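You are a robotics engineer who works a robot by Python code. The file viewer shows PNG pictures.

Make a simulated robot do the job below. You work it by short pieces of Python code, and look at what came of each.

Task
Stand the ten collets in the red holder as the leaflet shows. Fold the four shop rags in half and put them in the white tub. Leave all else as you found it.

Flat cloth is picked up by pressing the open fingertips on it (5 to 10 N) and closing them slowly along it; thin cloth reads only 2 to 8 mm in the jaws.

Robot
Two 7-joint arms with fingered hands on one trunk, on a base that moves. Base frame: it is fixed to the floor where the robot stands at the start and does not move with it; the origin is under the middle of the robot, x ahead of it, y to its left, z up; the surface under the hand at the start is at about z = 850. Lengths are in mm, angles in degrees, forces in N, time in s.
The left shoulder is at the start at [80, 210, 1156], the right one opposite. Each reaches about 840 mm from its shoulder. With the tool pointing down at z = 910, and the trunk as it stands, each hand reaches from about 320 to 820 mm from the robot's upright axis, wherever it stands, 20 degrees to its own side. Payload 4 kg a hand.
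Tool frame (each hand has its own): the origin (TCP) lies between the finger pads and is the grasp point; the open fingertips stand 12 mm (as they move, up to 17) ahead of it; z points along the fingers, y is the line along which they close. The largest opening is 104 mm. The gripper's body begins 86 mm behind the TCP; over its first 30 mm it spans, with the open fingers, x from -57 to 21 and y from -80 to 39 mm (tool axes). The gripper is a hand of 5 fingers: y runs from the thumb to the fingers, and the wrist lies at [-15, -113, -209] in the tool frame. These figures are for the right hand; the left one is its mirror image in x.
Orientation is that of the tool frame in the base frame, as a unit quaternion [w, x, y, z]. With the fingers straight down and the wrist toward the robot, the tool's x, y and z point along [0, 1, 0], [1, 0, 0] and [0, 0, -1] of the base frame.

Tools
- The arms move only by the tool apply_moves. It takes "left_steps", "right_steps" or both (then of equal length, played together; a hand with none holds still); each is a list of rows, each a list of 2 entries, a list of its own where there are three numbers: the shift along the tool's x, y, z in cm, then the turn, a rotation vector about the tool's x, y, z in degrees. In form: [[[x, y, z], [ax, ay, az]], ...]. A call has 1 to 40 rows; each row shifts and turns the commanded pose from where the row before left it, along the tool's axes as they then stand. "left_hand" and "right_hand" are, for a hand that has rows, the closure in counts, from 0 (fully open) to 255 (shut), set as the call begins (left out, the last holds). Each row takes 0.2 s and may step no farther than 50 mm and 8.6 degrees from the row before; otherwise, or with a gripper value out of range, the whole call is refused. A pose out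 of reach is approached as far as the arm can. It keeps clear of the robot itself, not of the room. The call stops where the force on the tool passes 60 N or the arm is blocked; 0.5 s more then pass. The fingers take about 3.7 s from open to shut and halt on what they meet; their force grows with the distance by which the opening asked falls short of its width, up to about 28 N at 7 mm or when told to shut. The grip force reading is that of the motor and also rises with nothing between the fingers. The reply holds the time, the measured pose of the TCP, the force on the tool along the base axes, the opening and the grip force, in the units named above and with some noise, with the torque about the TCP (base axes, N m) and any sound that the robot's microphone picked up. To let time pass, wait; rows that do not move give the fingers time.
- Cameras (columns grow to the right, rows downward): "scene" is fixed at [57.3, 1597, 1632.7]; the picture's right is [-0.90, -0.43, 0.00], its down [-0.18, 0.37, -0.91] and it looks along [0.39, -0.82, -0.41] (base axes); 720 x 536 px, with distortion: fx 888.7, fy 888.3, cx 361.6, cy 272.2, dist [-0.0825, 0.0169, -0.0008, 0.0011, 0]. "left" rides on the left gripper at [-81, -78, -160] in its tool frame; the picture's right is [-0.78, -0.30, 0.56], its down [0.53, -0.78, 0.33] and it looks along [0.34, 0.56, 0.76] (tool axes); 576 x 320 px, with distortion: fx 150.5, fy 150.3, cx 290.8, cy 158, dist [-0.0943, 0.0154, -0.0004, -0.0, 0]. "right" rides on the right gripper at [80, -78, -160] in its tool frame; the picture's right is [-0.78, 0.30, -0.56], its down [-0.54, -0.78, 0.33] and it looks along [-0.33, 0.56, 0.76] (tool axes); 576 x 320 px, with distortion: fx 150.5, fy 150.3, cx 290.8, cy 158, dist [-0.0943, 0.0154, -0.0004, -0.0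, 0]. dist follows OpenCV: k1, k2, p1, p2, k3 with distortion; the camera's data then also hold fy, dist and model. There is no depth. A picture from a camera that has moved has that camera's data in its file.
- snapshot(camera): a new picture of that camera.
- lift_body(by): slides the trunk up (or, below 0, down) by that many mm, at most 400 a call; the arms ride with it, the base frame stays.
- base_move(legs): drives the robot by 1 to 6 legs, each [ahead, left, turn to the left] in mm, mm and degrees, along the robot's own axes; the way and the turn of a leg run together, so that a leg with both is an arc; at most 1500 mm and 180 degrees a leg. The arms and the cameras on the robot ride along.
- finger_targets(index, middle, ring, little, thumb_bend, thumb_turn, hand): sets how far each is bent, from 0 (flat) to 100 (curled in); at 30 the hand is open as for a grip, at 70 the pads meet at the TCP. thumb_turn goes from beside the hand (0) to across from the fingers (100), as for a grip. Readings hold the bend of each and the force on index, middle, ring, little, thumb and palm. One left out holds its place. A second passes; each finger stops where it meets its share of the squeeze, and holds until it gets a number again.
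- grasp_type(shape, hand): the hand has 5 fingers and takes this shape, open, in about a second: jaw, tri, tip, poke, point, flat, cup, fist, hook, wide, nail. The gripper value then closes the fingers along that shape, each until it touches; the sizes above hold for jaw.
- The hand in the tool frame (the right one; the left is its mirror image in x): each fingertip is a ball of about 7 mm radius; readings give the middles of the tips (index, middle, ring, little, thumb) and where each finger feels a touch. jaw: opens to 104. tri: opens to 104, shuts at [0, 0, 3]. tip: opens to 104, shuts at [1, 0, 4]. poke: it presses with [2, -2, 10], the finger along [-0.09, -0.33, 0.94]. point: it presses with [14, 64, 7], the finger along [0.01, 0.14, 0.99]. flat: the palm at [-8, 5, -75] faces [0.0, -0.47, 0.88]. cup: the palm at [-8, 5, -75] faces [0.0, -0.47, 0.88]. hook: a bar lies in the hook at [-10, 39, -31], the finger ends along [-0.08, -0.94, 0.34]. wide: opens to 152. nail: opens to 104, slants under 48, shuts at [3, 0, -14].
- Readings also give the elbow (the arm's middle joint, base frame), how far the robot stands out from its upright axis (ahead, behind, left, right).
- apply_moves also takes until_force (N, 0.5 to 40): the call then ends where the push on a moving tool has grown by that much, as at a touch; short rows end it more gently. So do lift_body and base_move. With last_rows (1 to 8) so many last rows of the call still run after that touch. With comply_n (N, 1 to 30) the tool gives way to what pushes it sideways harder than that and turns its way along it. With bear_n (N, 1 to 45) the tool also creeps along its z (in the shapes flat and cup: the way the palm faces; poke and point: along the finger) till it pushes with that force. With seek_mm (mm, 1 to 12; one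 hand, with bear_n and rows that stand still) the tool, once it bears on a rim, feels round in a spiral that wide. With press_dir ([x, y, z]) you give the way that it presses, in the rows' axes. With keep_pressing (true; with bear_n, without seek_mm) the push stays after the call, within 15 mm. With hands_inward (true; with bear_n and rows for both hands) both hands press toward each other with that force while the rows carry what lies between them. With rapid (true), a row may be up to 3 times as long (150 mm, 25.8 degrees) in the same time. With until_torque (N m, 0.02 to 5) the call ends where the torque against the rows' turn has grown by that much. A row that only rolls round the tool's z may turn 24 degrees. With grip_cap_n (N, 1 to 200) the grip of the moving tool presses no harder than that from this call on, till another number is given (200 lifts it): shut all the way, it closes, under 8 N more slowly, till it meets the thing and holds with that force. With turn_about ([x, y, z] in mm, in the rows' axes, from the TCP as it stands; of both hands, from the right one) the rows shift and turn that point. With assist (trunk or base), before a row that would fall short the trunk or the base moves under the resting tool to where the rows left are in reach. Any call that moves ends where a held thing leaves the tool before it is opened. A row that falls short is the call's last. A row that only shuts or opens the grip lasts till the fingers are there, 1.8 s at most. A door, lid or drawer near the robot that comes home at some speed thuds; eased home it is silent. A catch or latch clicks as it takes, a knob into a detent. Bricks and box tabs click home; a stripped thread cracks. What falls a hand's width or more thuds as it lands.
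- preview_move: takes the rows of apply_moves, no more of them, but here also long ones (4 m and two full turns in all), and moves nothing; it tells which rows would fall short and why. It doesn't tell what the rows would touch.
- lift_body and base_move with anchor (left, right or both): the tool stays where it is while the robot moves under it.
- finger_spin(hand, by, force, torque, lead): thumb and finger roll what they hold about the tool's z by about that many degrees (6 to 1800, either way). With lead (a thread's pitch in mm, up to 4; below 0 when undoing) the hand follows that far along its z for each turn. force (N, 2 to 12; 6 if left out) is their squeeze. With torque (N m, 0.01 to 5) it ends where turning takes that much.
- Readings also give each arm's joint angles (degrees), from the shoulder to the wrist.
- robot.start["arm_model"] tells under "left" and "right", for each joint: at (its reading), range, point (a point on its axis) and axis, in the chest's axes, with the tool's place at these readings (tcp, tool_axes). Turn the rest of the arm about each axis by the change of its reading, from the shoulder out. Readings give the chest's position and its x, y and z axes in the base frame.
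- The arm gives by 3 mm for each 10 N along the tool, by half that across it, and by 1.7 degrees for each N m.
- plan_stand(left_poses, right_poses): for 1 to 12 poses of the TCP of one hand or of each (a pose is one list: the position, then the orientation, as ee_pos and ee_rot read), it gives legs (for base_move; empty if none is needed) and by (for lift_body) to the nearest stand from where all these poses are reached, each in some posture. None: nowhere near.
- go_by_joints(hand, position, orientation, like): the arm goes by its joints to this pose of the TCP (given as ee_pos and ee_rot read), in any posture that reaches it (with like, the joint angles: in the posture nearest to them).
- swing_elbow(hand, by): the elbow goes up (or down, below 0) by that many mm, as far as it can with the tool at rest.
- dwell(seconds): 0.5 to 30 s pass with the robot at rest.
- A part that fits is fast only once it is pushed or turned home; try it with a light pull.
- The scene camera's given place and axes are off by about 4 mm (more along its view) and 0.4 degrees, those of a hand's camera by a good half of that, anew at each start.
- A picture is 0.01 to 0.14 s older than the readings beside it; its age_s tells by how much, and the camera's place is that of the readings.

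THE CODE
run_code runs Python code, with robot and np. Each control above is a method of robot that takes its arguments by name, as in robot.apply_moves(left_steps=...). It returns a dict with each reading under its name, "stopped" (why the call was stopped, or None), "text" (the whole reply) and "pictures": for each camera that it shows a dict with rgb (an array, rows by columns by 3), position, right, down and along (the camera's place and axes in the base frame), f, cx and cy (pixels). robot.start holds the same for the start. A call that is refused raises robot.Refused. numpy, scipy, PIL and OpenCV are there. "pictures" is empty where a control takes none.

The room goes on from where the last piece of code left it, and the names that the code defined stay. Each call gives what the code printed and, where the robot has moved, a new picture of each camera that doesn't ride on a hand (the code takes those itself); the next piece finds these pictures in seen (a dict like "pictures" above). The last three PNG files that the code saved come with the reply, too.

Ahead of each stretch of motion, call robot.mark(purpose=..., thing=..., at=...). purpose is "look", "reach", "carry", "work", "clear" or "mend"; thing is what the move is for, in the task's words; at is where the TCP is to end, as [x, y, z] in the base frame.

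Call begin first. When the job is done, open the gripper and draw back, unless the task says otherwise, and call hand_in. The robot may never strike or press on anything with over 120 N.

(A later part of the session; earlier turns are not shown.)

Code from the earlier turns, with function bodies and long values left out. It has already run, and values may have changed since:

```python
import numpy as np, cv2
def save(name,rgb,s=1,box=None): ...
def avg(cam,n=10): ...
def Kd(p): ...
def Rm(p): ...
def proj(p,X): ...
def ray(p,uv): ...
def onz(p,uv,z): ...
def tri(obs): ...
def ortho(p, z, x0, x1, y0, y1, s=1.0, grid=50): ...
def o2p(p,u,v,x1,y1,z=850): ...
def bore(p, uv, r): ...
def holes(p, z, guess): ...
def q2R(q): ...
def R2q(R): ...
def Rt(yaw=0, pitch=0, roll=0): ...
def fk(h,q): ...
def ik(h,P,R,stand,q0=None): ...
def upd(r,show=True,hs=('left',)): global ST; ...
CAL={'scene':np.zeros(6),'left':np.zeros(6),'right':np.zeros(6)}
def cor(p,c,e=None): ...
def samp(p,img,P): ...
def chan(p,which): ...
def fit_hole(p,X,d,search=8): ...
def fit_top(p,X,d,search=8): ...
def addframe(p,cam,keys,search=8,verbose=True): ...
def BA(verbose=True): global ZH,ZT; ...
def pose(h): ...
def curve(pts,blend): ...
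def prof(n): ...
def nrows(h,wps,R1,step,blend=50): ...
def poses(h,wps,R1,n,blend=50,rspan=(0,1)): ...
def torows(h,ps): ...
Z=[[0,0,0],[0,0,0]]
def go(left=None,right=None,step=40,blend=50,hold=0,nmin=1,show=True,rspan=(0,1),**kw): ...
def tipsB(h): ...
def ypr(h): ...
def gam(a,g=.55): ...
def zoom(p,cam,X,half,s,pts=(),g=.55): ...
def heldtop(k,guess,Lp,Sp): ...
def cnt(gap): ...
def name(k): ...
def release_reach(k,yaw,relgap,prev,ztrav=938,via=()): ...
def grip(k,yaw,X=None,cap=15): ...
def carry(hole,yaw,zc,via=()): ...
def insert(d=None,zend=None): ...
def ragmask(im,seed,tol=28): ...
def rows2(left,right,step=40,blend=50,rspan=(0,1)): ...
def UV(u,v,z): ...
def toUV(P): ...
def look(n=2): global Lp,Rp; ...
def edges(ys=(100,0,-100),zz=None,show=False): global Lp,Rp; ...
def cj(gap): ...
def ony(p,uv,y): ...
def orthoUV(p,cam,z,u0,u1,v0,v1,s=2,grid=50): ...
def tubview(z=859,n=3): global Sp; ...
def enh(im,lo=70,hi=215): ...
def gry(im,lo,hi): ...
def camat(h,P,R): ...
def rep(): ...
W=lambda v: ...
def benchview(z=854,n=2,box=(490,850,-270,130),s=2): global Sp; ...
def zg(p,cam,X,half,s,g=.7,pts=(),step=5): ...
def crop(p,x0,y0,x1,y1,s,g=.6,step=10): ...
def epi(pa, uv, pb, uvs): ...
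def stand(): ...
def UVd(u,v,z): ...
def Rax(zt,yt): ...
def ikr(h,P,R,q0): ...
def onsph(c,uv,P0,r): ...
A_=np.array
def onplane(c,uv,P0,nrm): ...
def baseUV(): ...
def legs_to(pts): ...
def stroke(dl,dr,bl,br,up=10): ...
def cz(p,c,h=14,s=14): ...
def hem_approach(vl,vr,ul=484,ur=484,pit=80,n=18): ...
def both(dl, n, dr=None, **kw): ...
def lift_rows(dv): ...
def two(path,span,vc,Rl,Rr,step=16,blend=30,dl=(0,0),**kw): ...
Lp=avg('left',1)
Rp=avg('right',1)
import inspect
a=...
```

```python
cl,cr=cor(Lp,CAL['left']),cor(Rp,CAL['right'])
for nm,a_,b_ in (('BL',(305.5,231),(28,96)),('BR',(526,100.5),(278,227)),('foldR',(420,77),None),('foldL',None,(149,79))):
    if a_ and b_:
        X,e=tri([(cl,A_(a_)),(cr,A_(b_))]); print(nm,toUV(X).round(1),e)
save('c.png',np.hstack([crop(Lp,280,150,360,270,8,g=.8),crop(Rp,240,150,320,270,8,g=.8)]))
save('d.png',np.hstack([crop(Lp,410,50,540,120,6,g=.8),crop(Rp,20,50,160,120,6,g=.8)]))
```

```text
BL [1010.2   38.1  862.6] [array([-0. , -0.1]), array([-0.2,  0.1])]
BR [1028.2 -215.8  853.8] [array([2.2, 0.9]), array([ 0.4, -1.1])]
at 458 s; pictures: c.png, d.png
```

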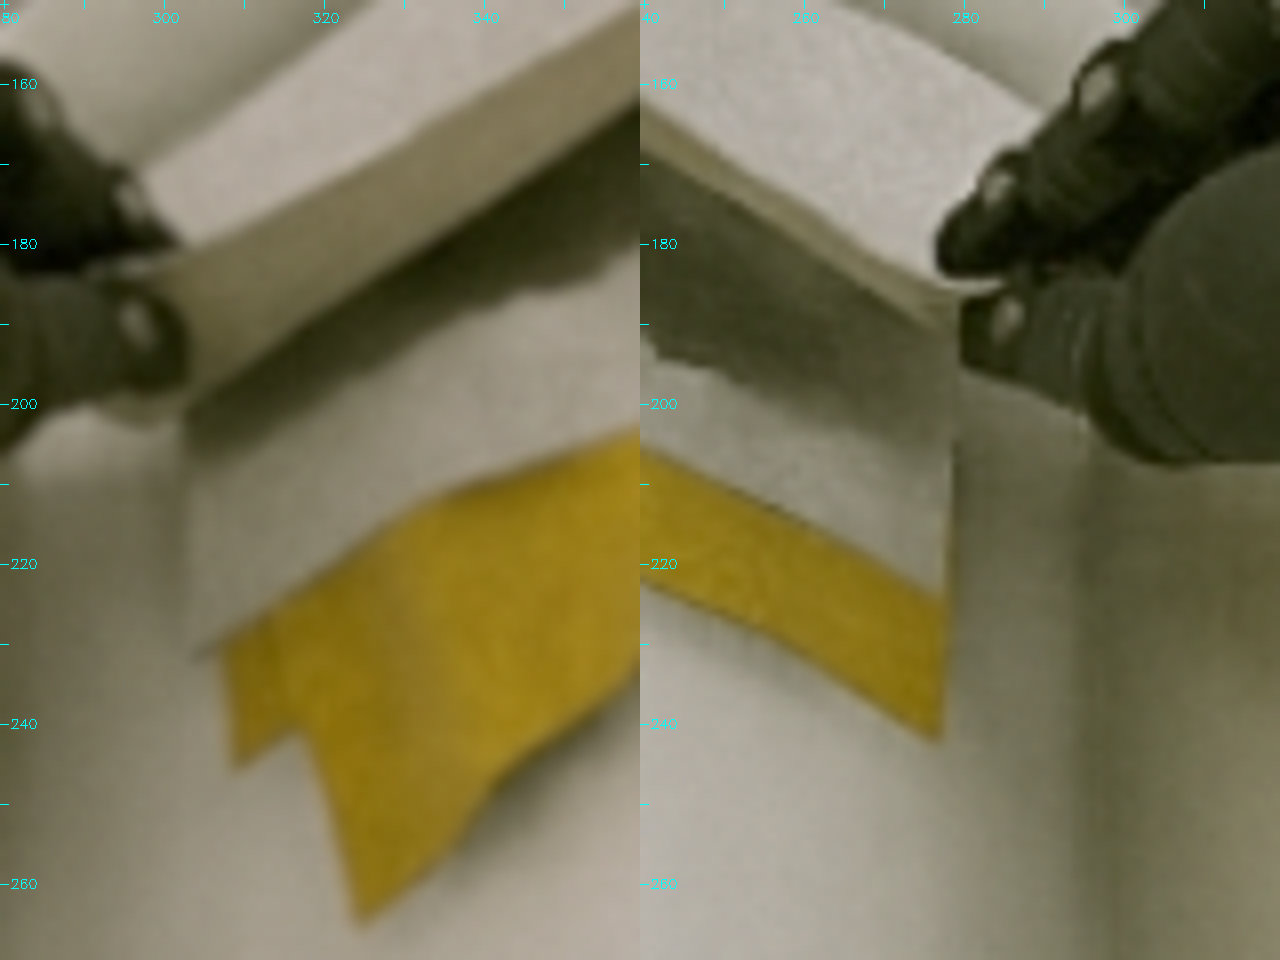

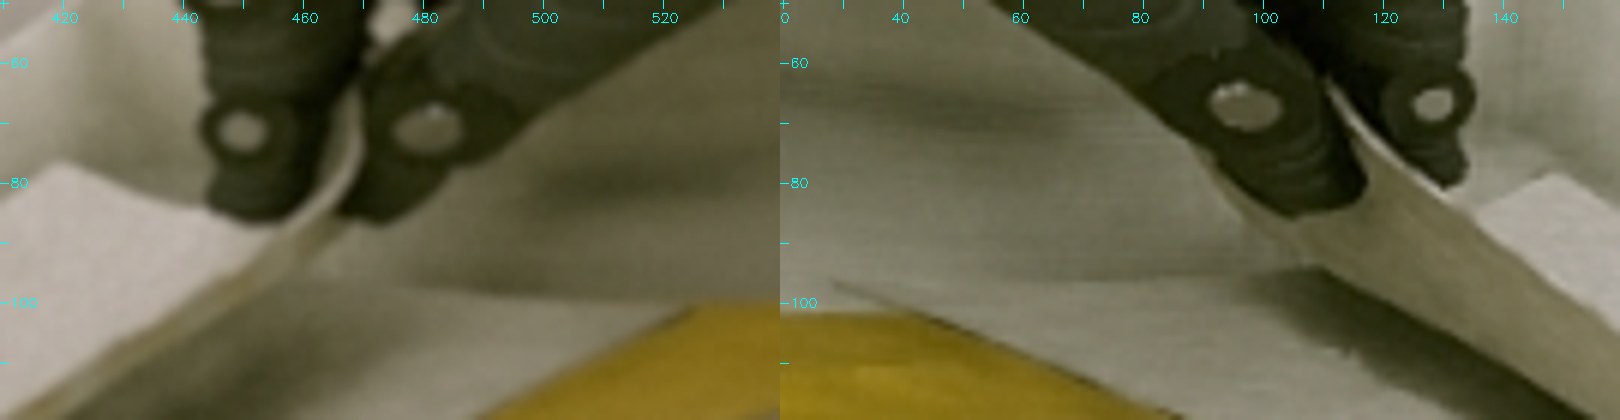

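```python
robot.mark(purpose='work',thing='white shop rag',at=UV(1031,21,887).tolist())
a=rows2(([UV(1031,21,887)],Rt(5,34,0)),([UV(1041,-190,887)],Rt(10,34,0)),step=10,blend=30)
r=upd(robot.apply_moves(**a),hs=('left','right'))
print(toUV(pose('left')[0]),toUV(pose('right')[0])); rep()
tubview(866)
```

```text
t=459.5 stop=None | left p=[1020.9, 146.4, 886.8] F=[1.2, 1.7, 4.8] gap=0.0 gf=9.9 ff=[0.0, 0.0, 0.1, 0.1, 0.0, 0.0] | right p=[1056.8, -61.3, 886.3] F=[0.1, -0.3, 0.5] gap=0.0 gf=9.6 ff=[0.0, 0.0, 0.0, 0.0, 0.1, 0.0]
[1031.13203809   20.89234392  886.8       ] [1041.4521823  -189.63460121  886.3       ]
left M [-0.04, 0.76, -0.08] meanF [0.79, 1.38, 4.62] [[1039.0, 16.0, 887.0], [1035.0, 32.0, 883.0], [1028.0, 20.0, 880.0]]
right M [0.11, 0.19, 0.4] meanF [-0.24, 1.16, 1.16] [[1045.0, -182.0, 884.0], [1048.0, -200.0, 885.0], [1038.0, -193.0, 879.0]]
at 460 s; pictures: scene, l.png, a.png, b.png
```

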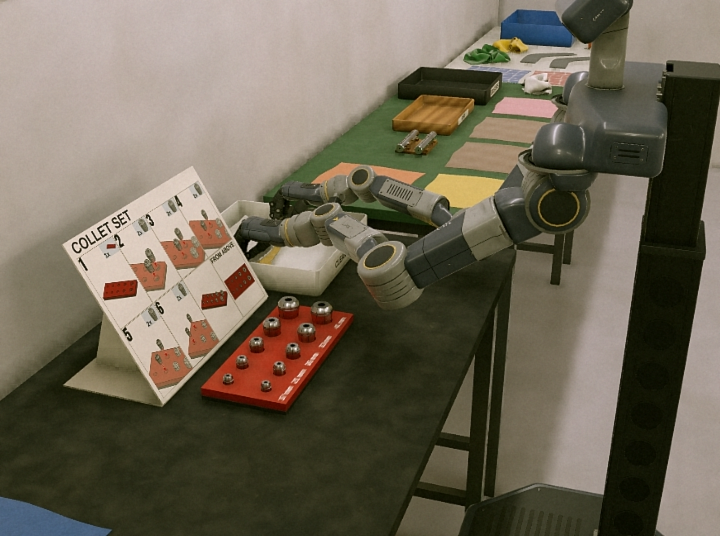

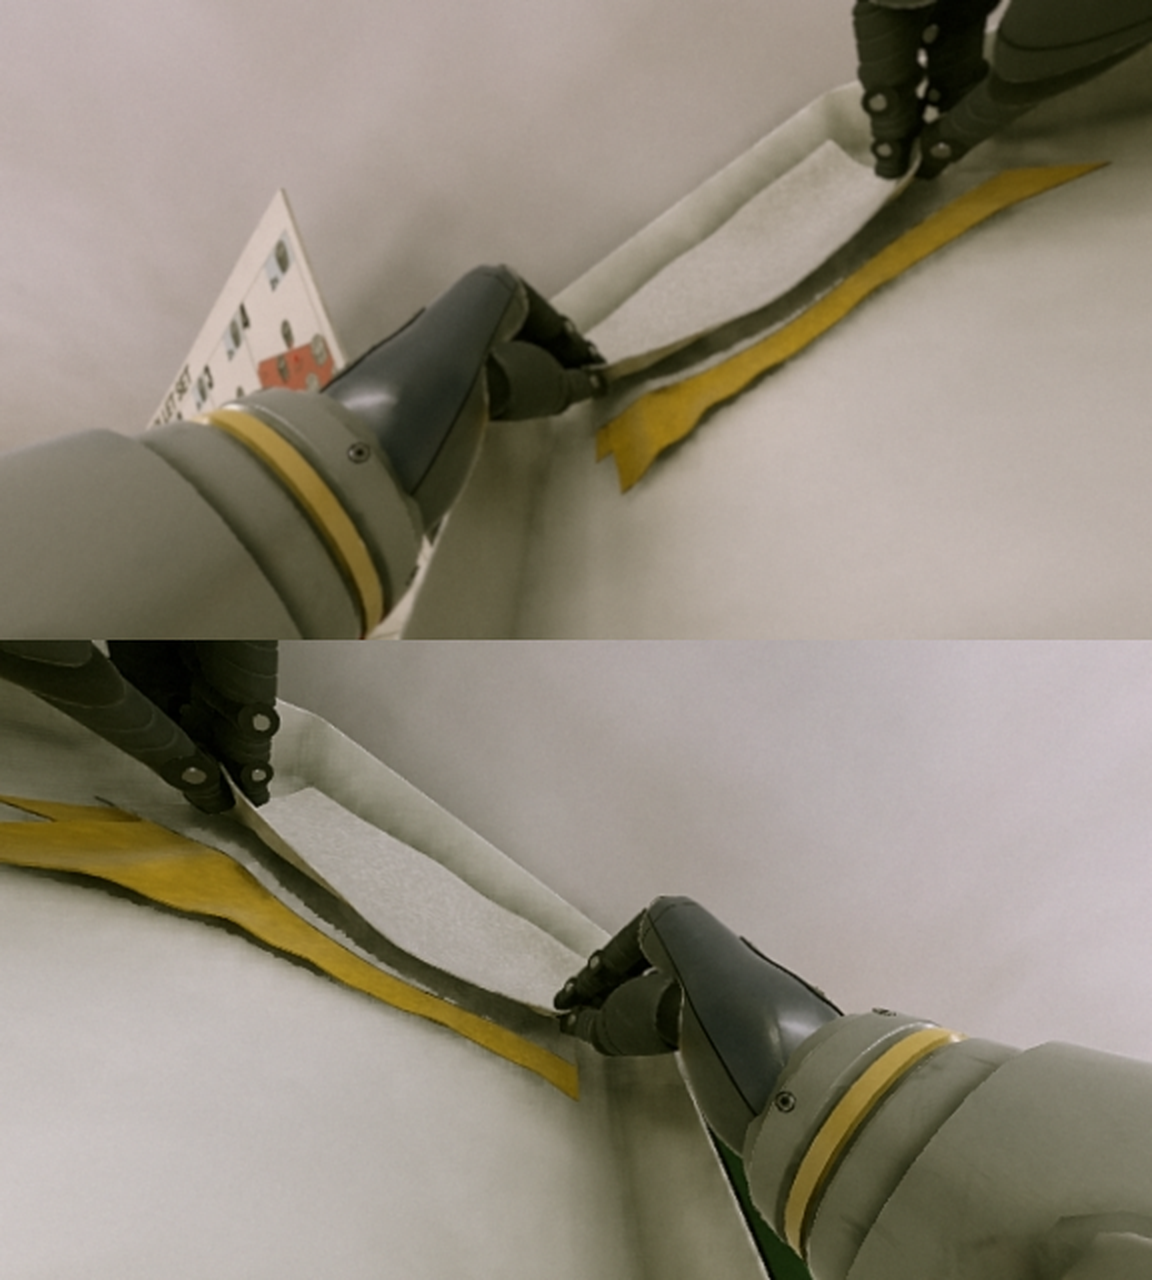

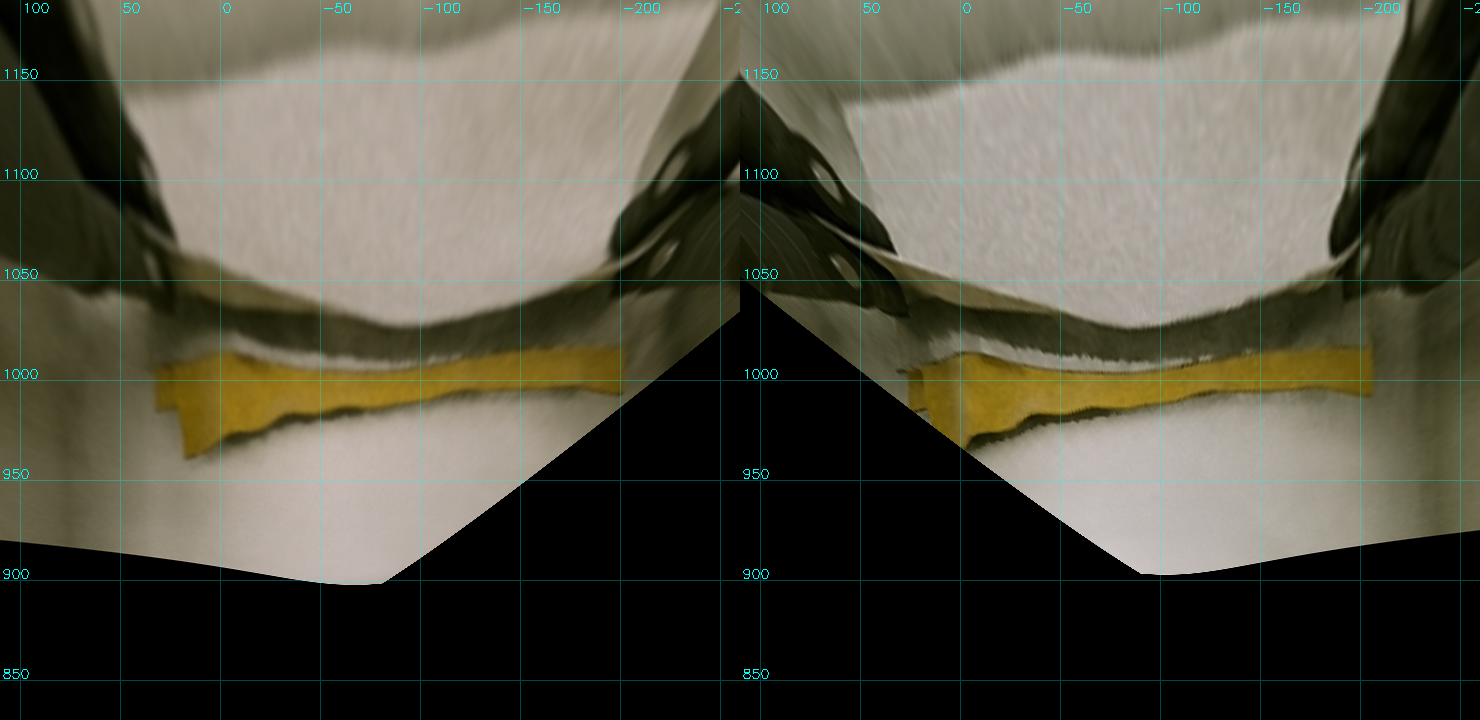

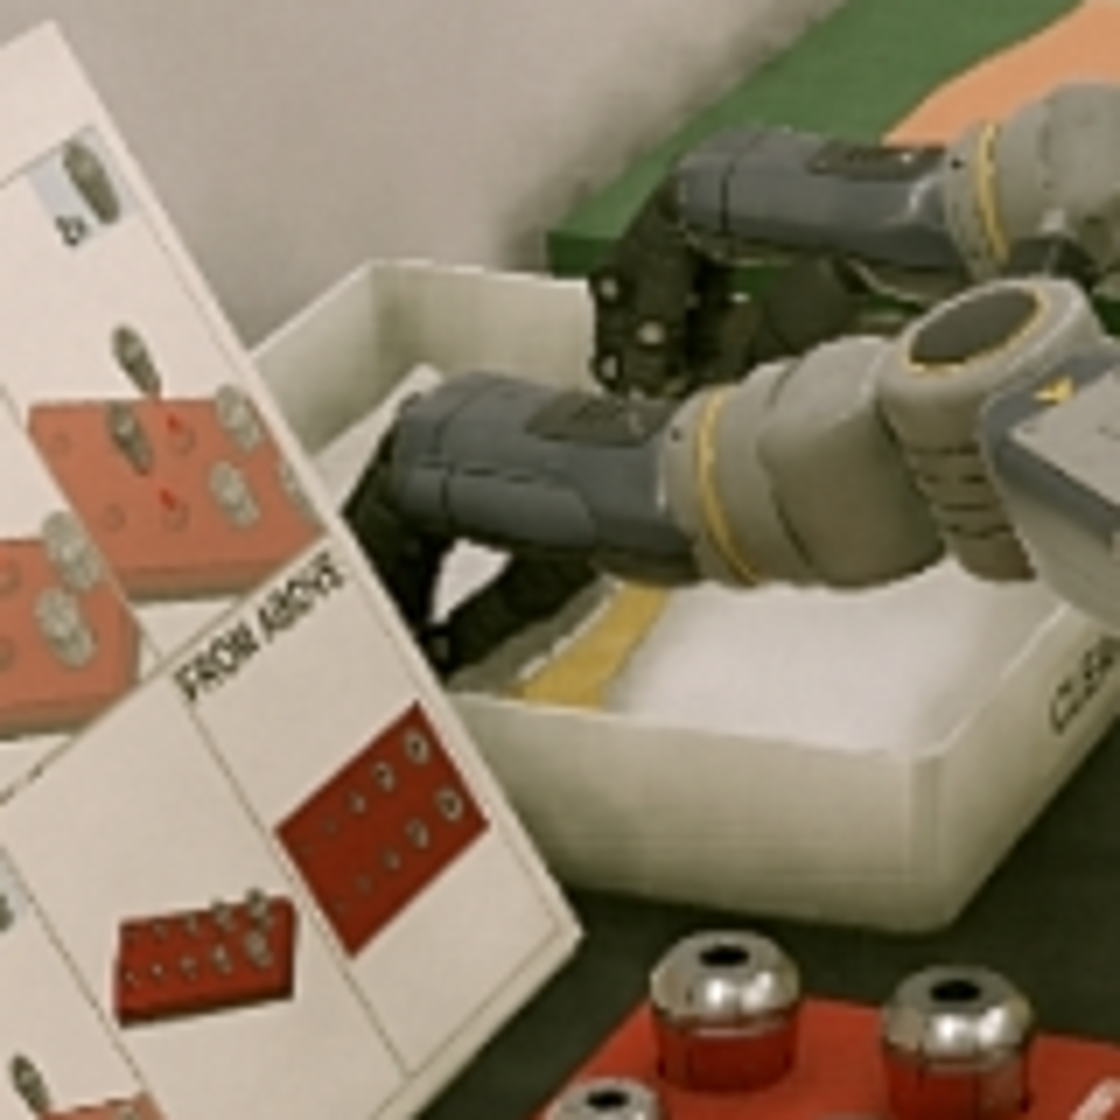

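```python
robot.mark(purpose='clear',thing='white shop rag',at=UV(960,21,1010).tolist())
pl,pr=toUV(pose('left')[0]),toUV(pose('right')[0])
a=rows2(([UV(pl[0]-36,pl[1],pl[2]+5)],None),([UV(pr[0]-36,pr[1],pr[2]+5)],None),step=10,blend=10)
for k in a: a[k]=[Z]*4+a[k]
r=upd(robot.apply_moves(**a,left_hand=cj(22),right_hand=cj(22),grip_cap_n=200),hs=('left','right'))
if r['stopped']: print('STOPPED',r['stopped'])
tubview(866)
print(toUV(pose('left')[0]),toUV(pose('right')[0]))
```

```text
t=462.4 stop=None | left p=[985.7, 142.1, 891.7] F=[1.1, 1.2, 3.3] gap=23.0 gf=0.2 ff=[0.0, 0.0, 0.0, 0.0, 0.0, 0.0] | right p=[1021.3, -65.2, 891.0] F=[0.1, 0.3, 0.3] gap=23.0 gf=0.1 ff=[0.1, 0.1, 0.0, 0.0, 0.0, 0.0]
[995.67037537  20.91419635 891.7       ] [1005.74150348 -189.17916951  891.        ]
at 462 s; pictures: scene, l.png, a.png, b.png
```

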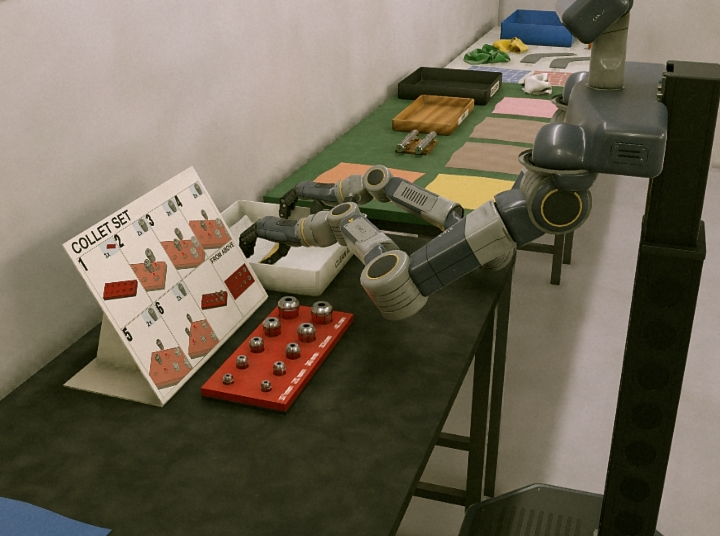

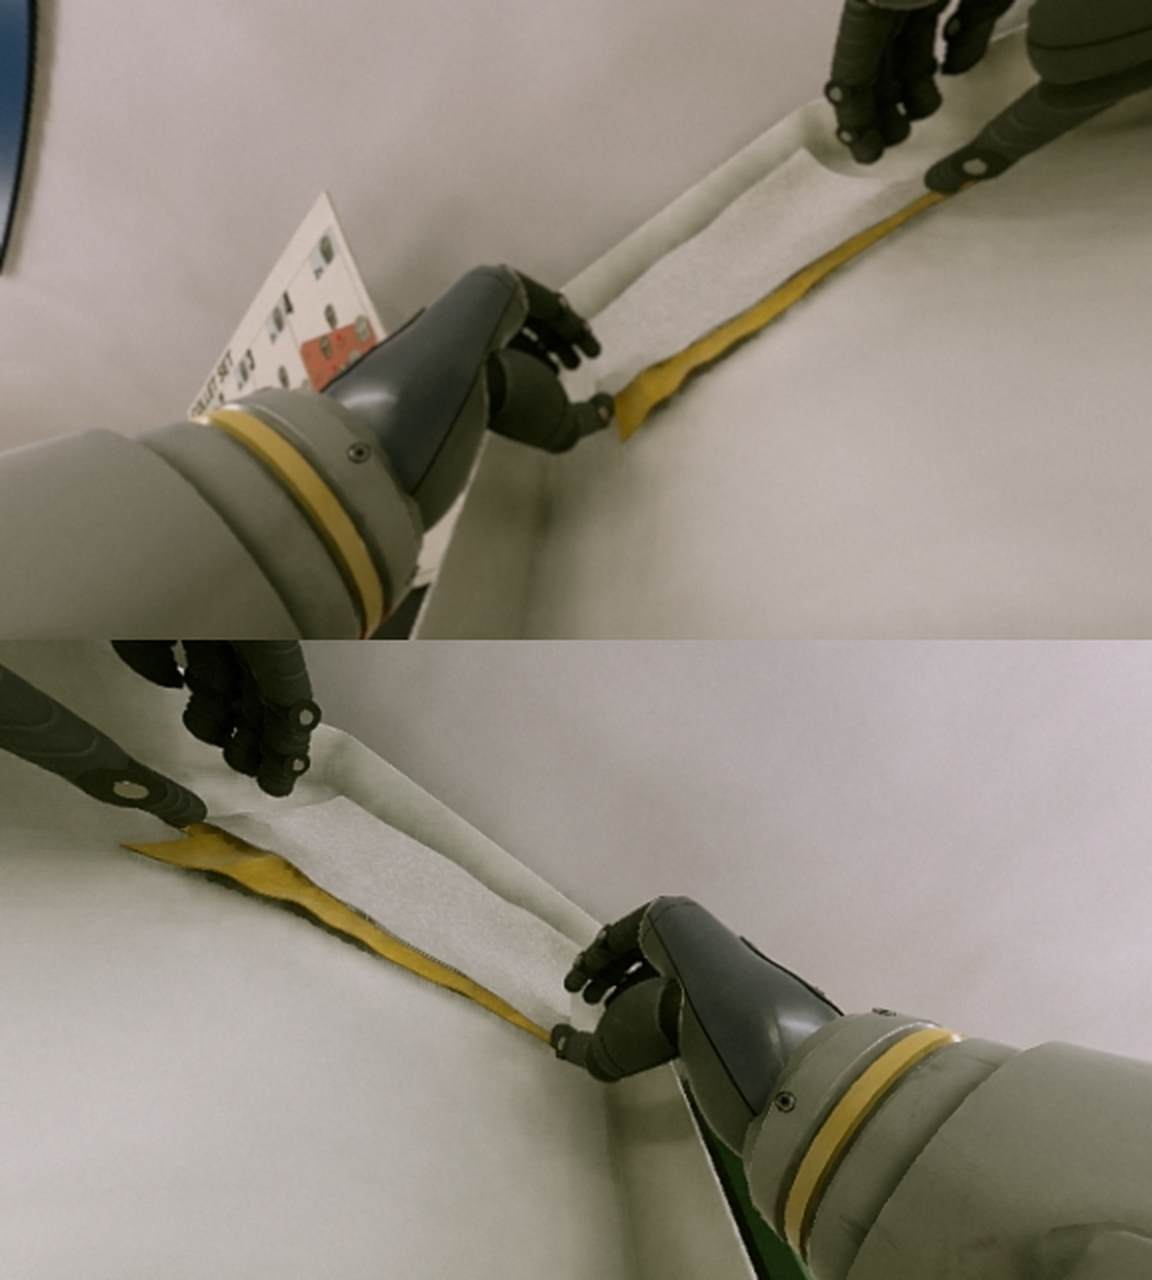

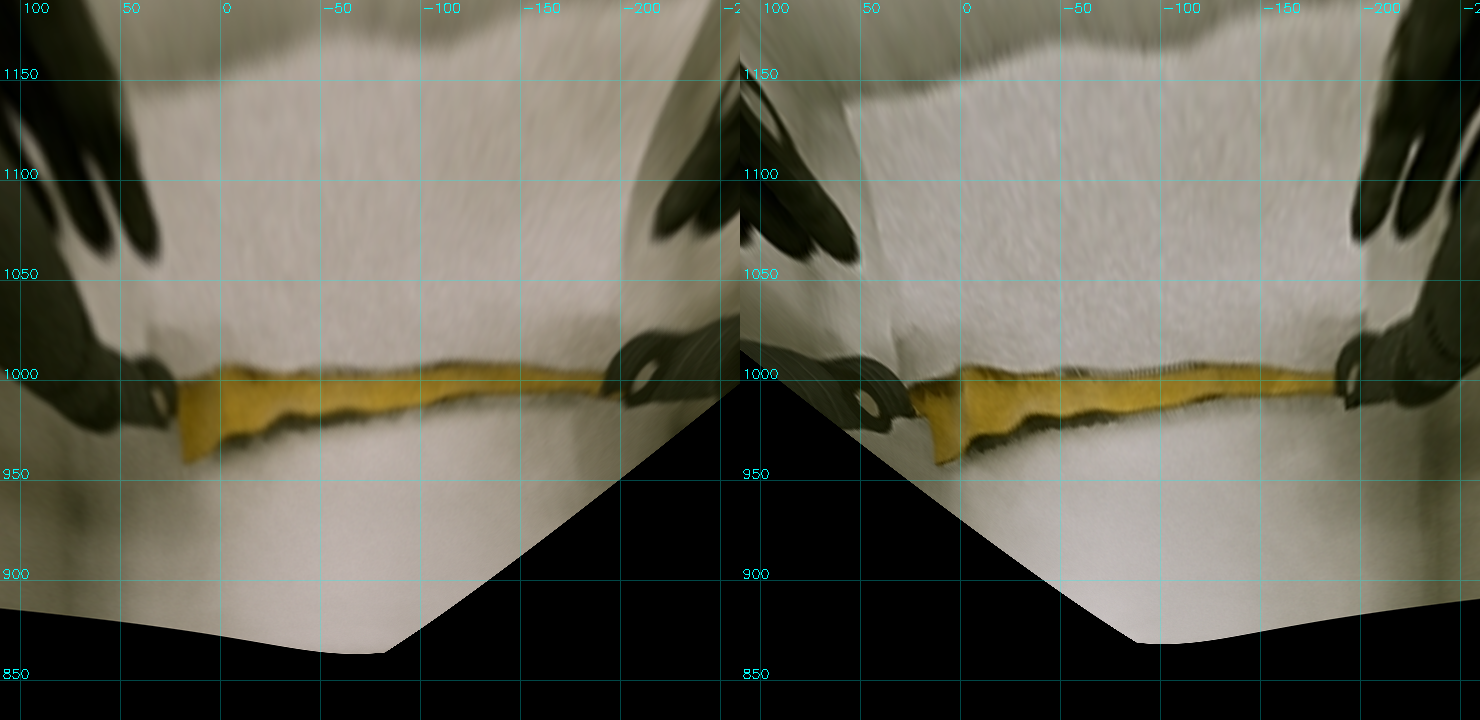

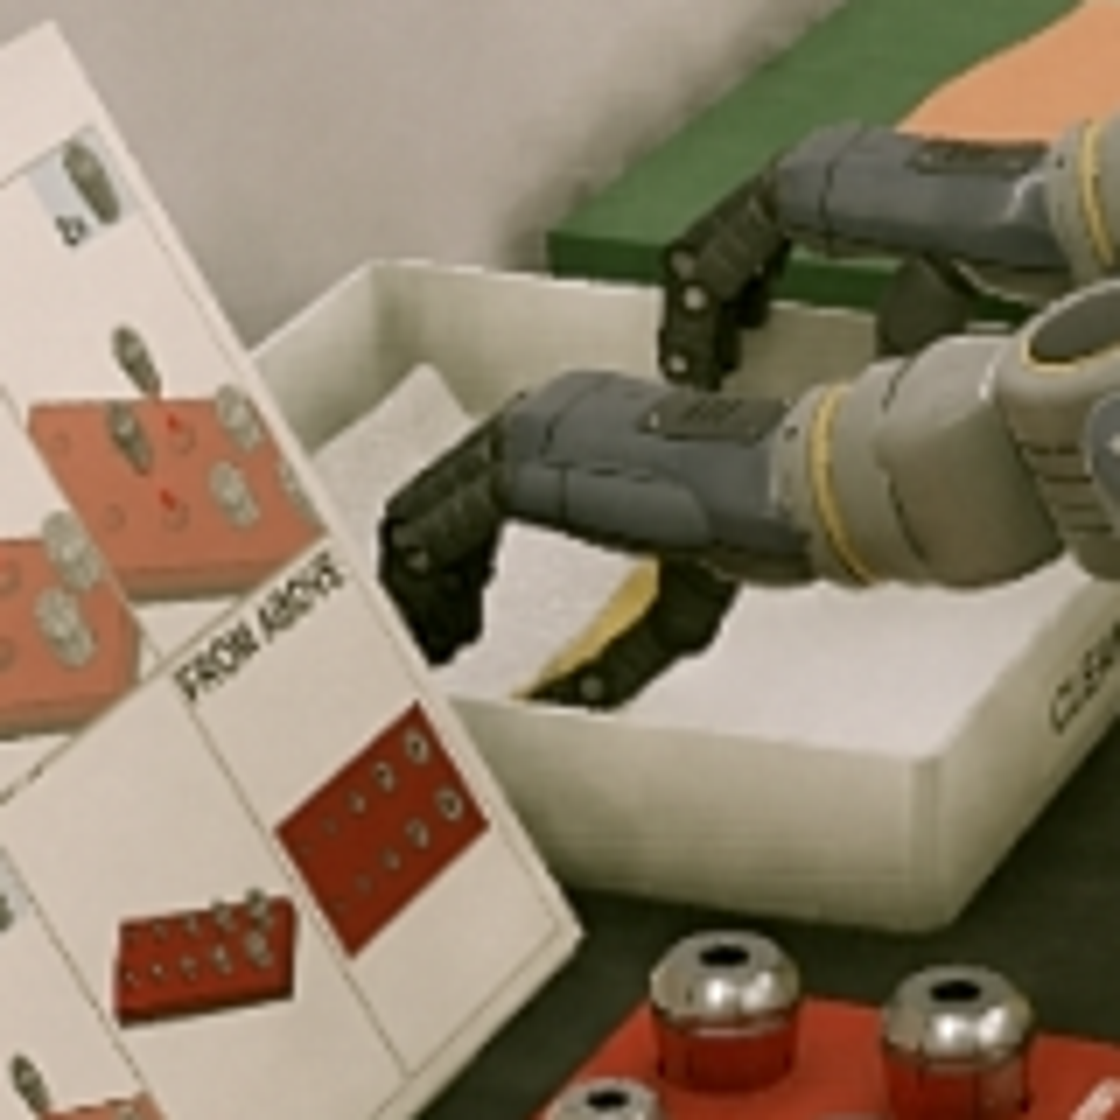

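```python
a=rows2(([UV(985,21,930),UV(955,21,1010)],Rt(3,12,0)),([UV(993,-189,930),UV(955,-189,1010)],Rt(11,12,0)),step=30,blend=25)
r=upd(robot.apply_moves(**a),hs=('left','right'))
tubview(866)
print(toUV(pose('left')[0]),toUV(pose('right')[0]))
```

```text
t=464.3 stop=None | left p=[945.0, 137.0, 1010.6] F=[-1.4, -0.1, 1.9] gap=23.0 gf=0.1 ff=[0.1, 0.0, 0.0, 0.0, 0.0, 0.0] | right p=[970.9, -72.3, 1010.9] F=[-0.3, 1.1, 0.0] gap=23.0 gf=0.0 ff=[0.0, 0.0, 0.0, 0.0, 0.1, 0.0]
[ 954.65221335   20.81229326 1010.6       ] [ 954.8519051  -190.08403228 1010.9       ]
at 464 s; pictures: scene, l.png, a.png, b.png
```

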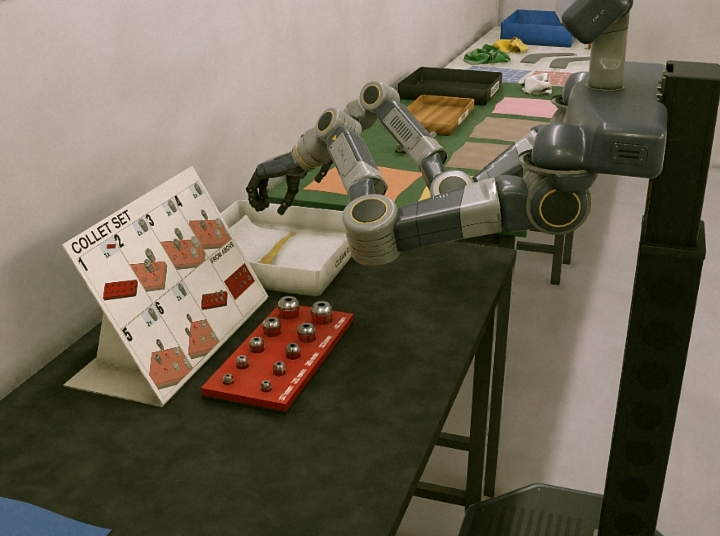

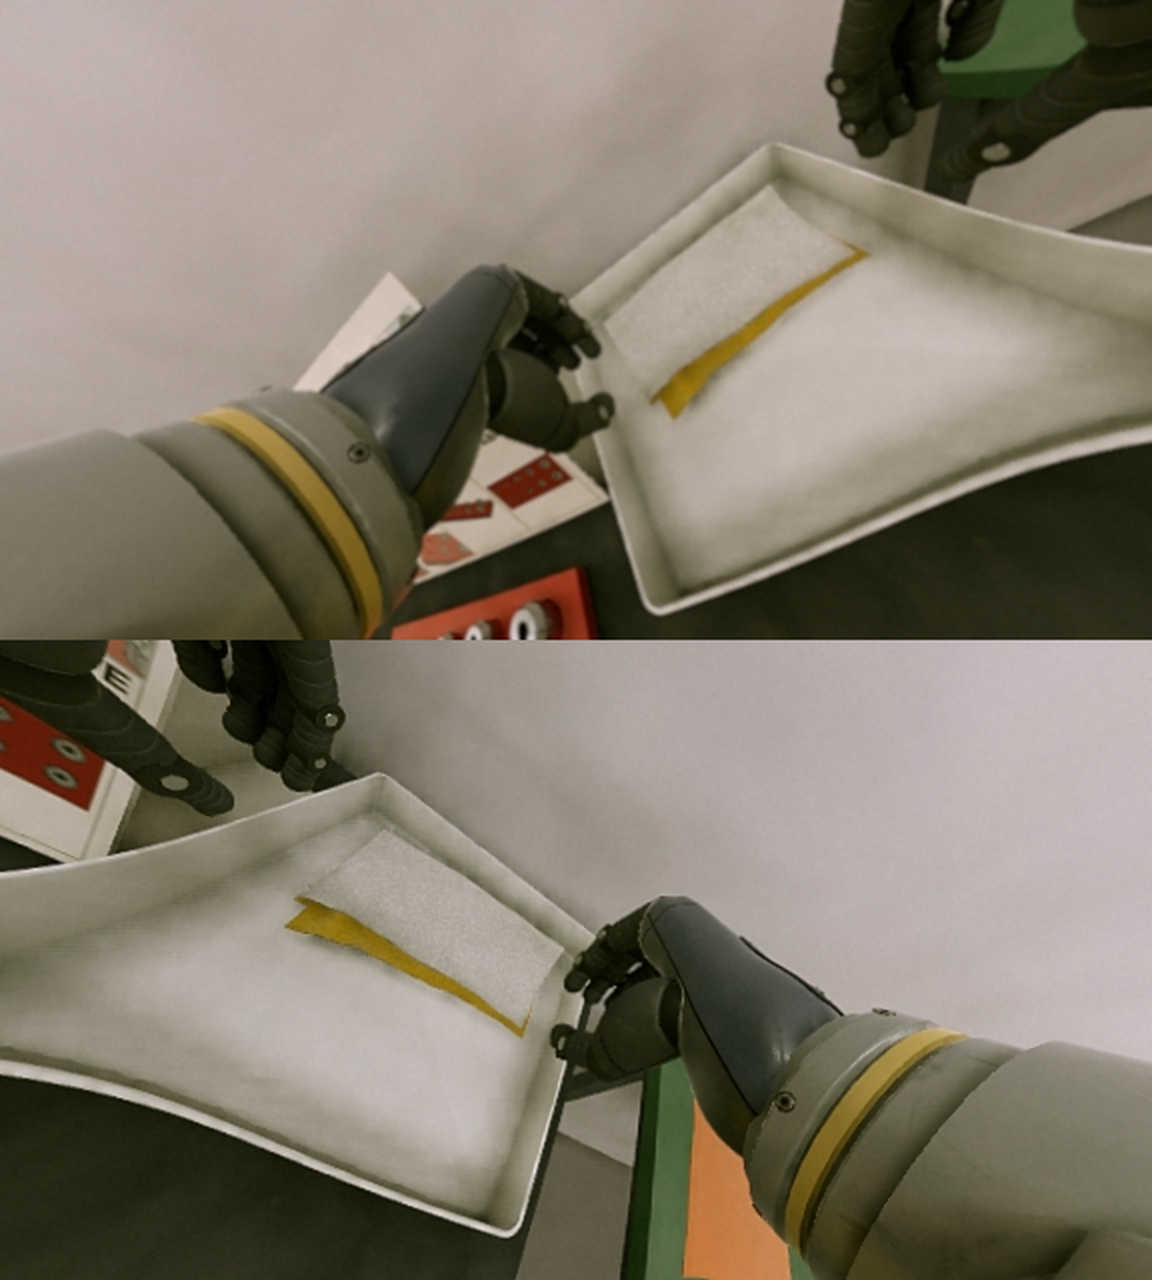

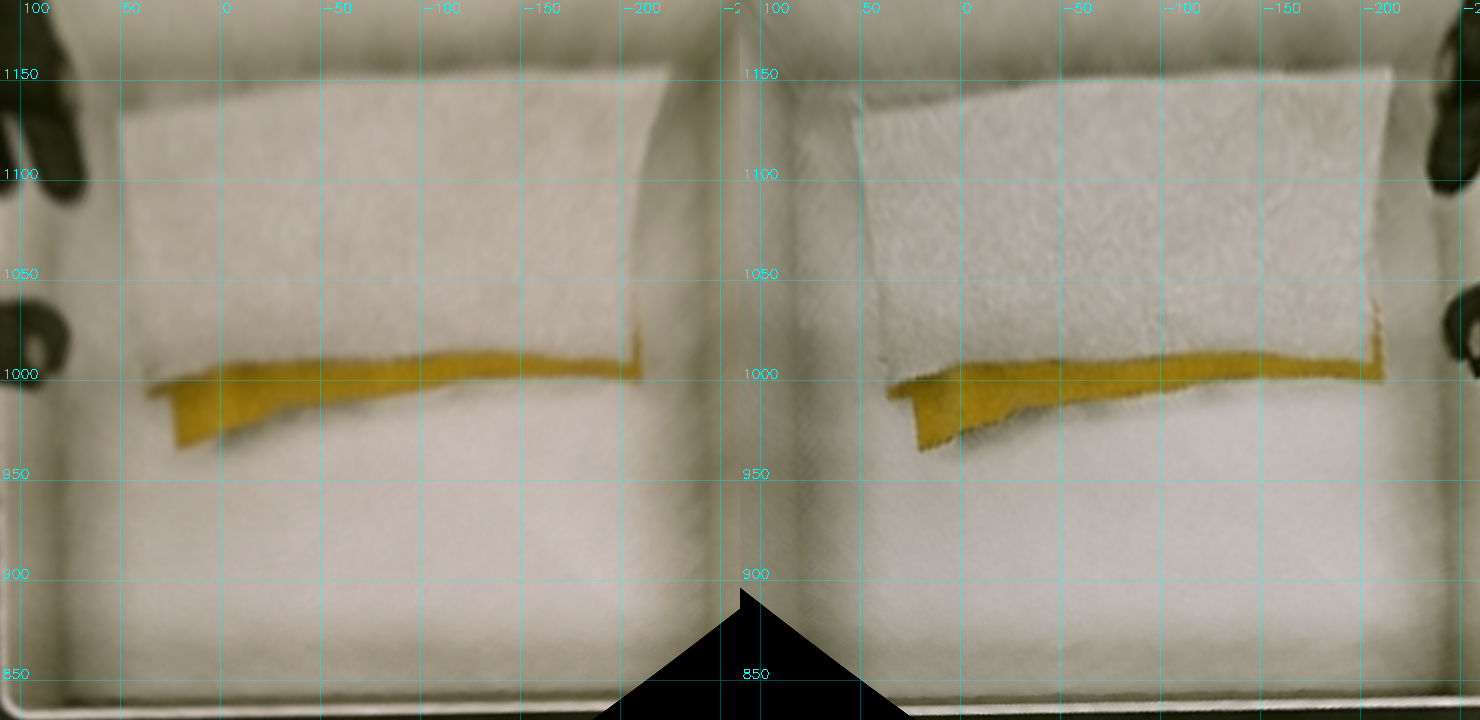

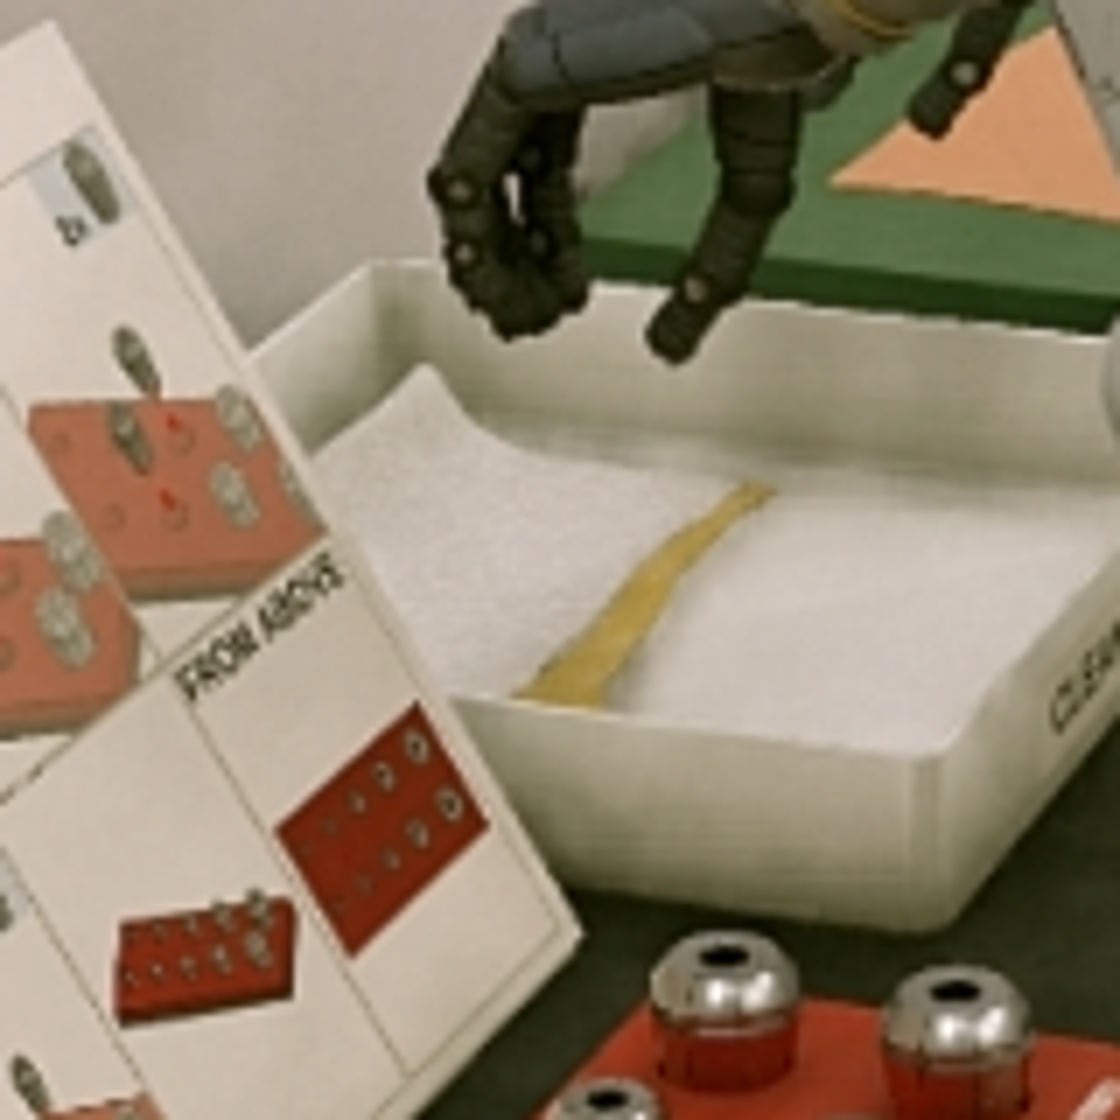

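```python
robot.mark(purpose='reach',thing='red shop rag',at=UV(620,1140,861).tolist())
legs=[[float(x) for x in l] for l in legs_to([(160,25),(-100,1030)])]; print(legs)
r=upd(robot.base_move(legs=legs),hs=('left','right'))
print(baseUV(),toUV(pose('left')[0]),toUV(pose('right')[0]))
look(3); Sp=avg('scene',3)
save('a.png',np.hstack([orthoUV(Lp,'left',853,470,1150,780,1220,1.6),orthoUV(Rp,'right',853,470,1150,780,1220,1.6)]))
```

```text
[[-133.8, 39.5, 0.0], [-263.5, 1004.1, 0.0]]
t=470.6 stop=None | left p=[420.5, 1118.2, 1010.3] F=[-1.1, 1.5, 3.4] gap=23.0 gf=0.1 ff=[0.0, 0.0, 0.1, 0.0, 0.0, 0.0] | right p=[448.7, 909.1, 1010.4] F=[-0.4, 0.4, 1.3] gap=23.0 gf=0.0 ff=[0.1, 0.0, 0.1, 0.0, 0.1, 0.0]
(array([-107.0151904 , 1016.51884834]), 0.40000000000000036) [ 553.63995656 1058.61904786 1010.3       ] [ 556.14687833  847.64093207 1010.4       ]
at 471 s; pictures: scene, l.png, a.png
```

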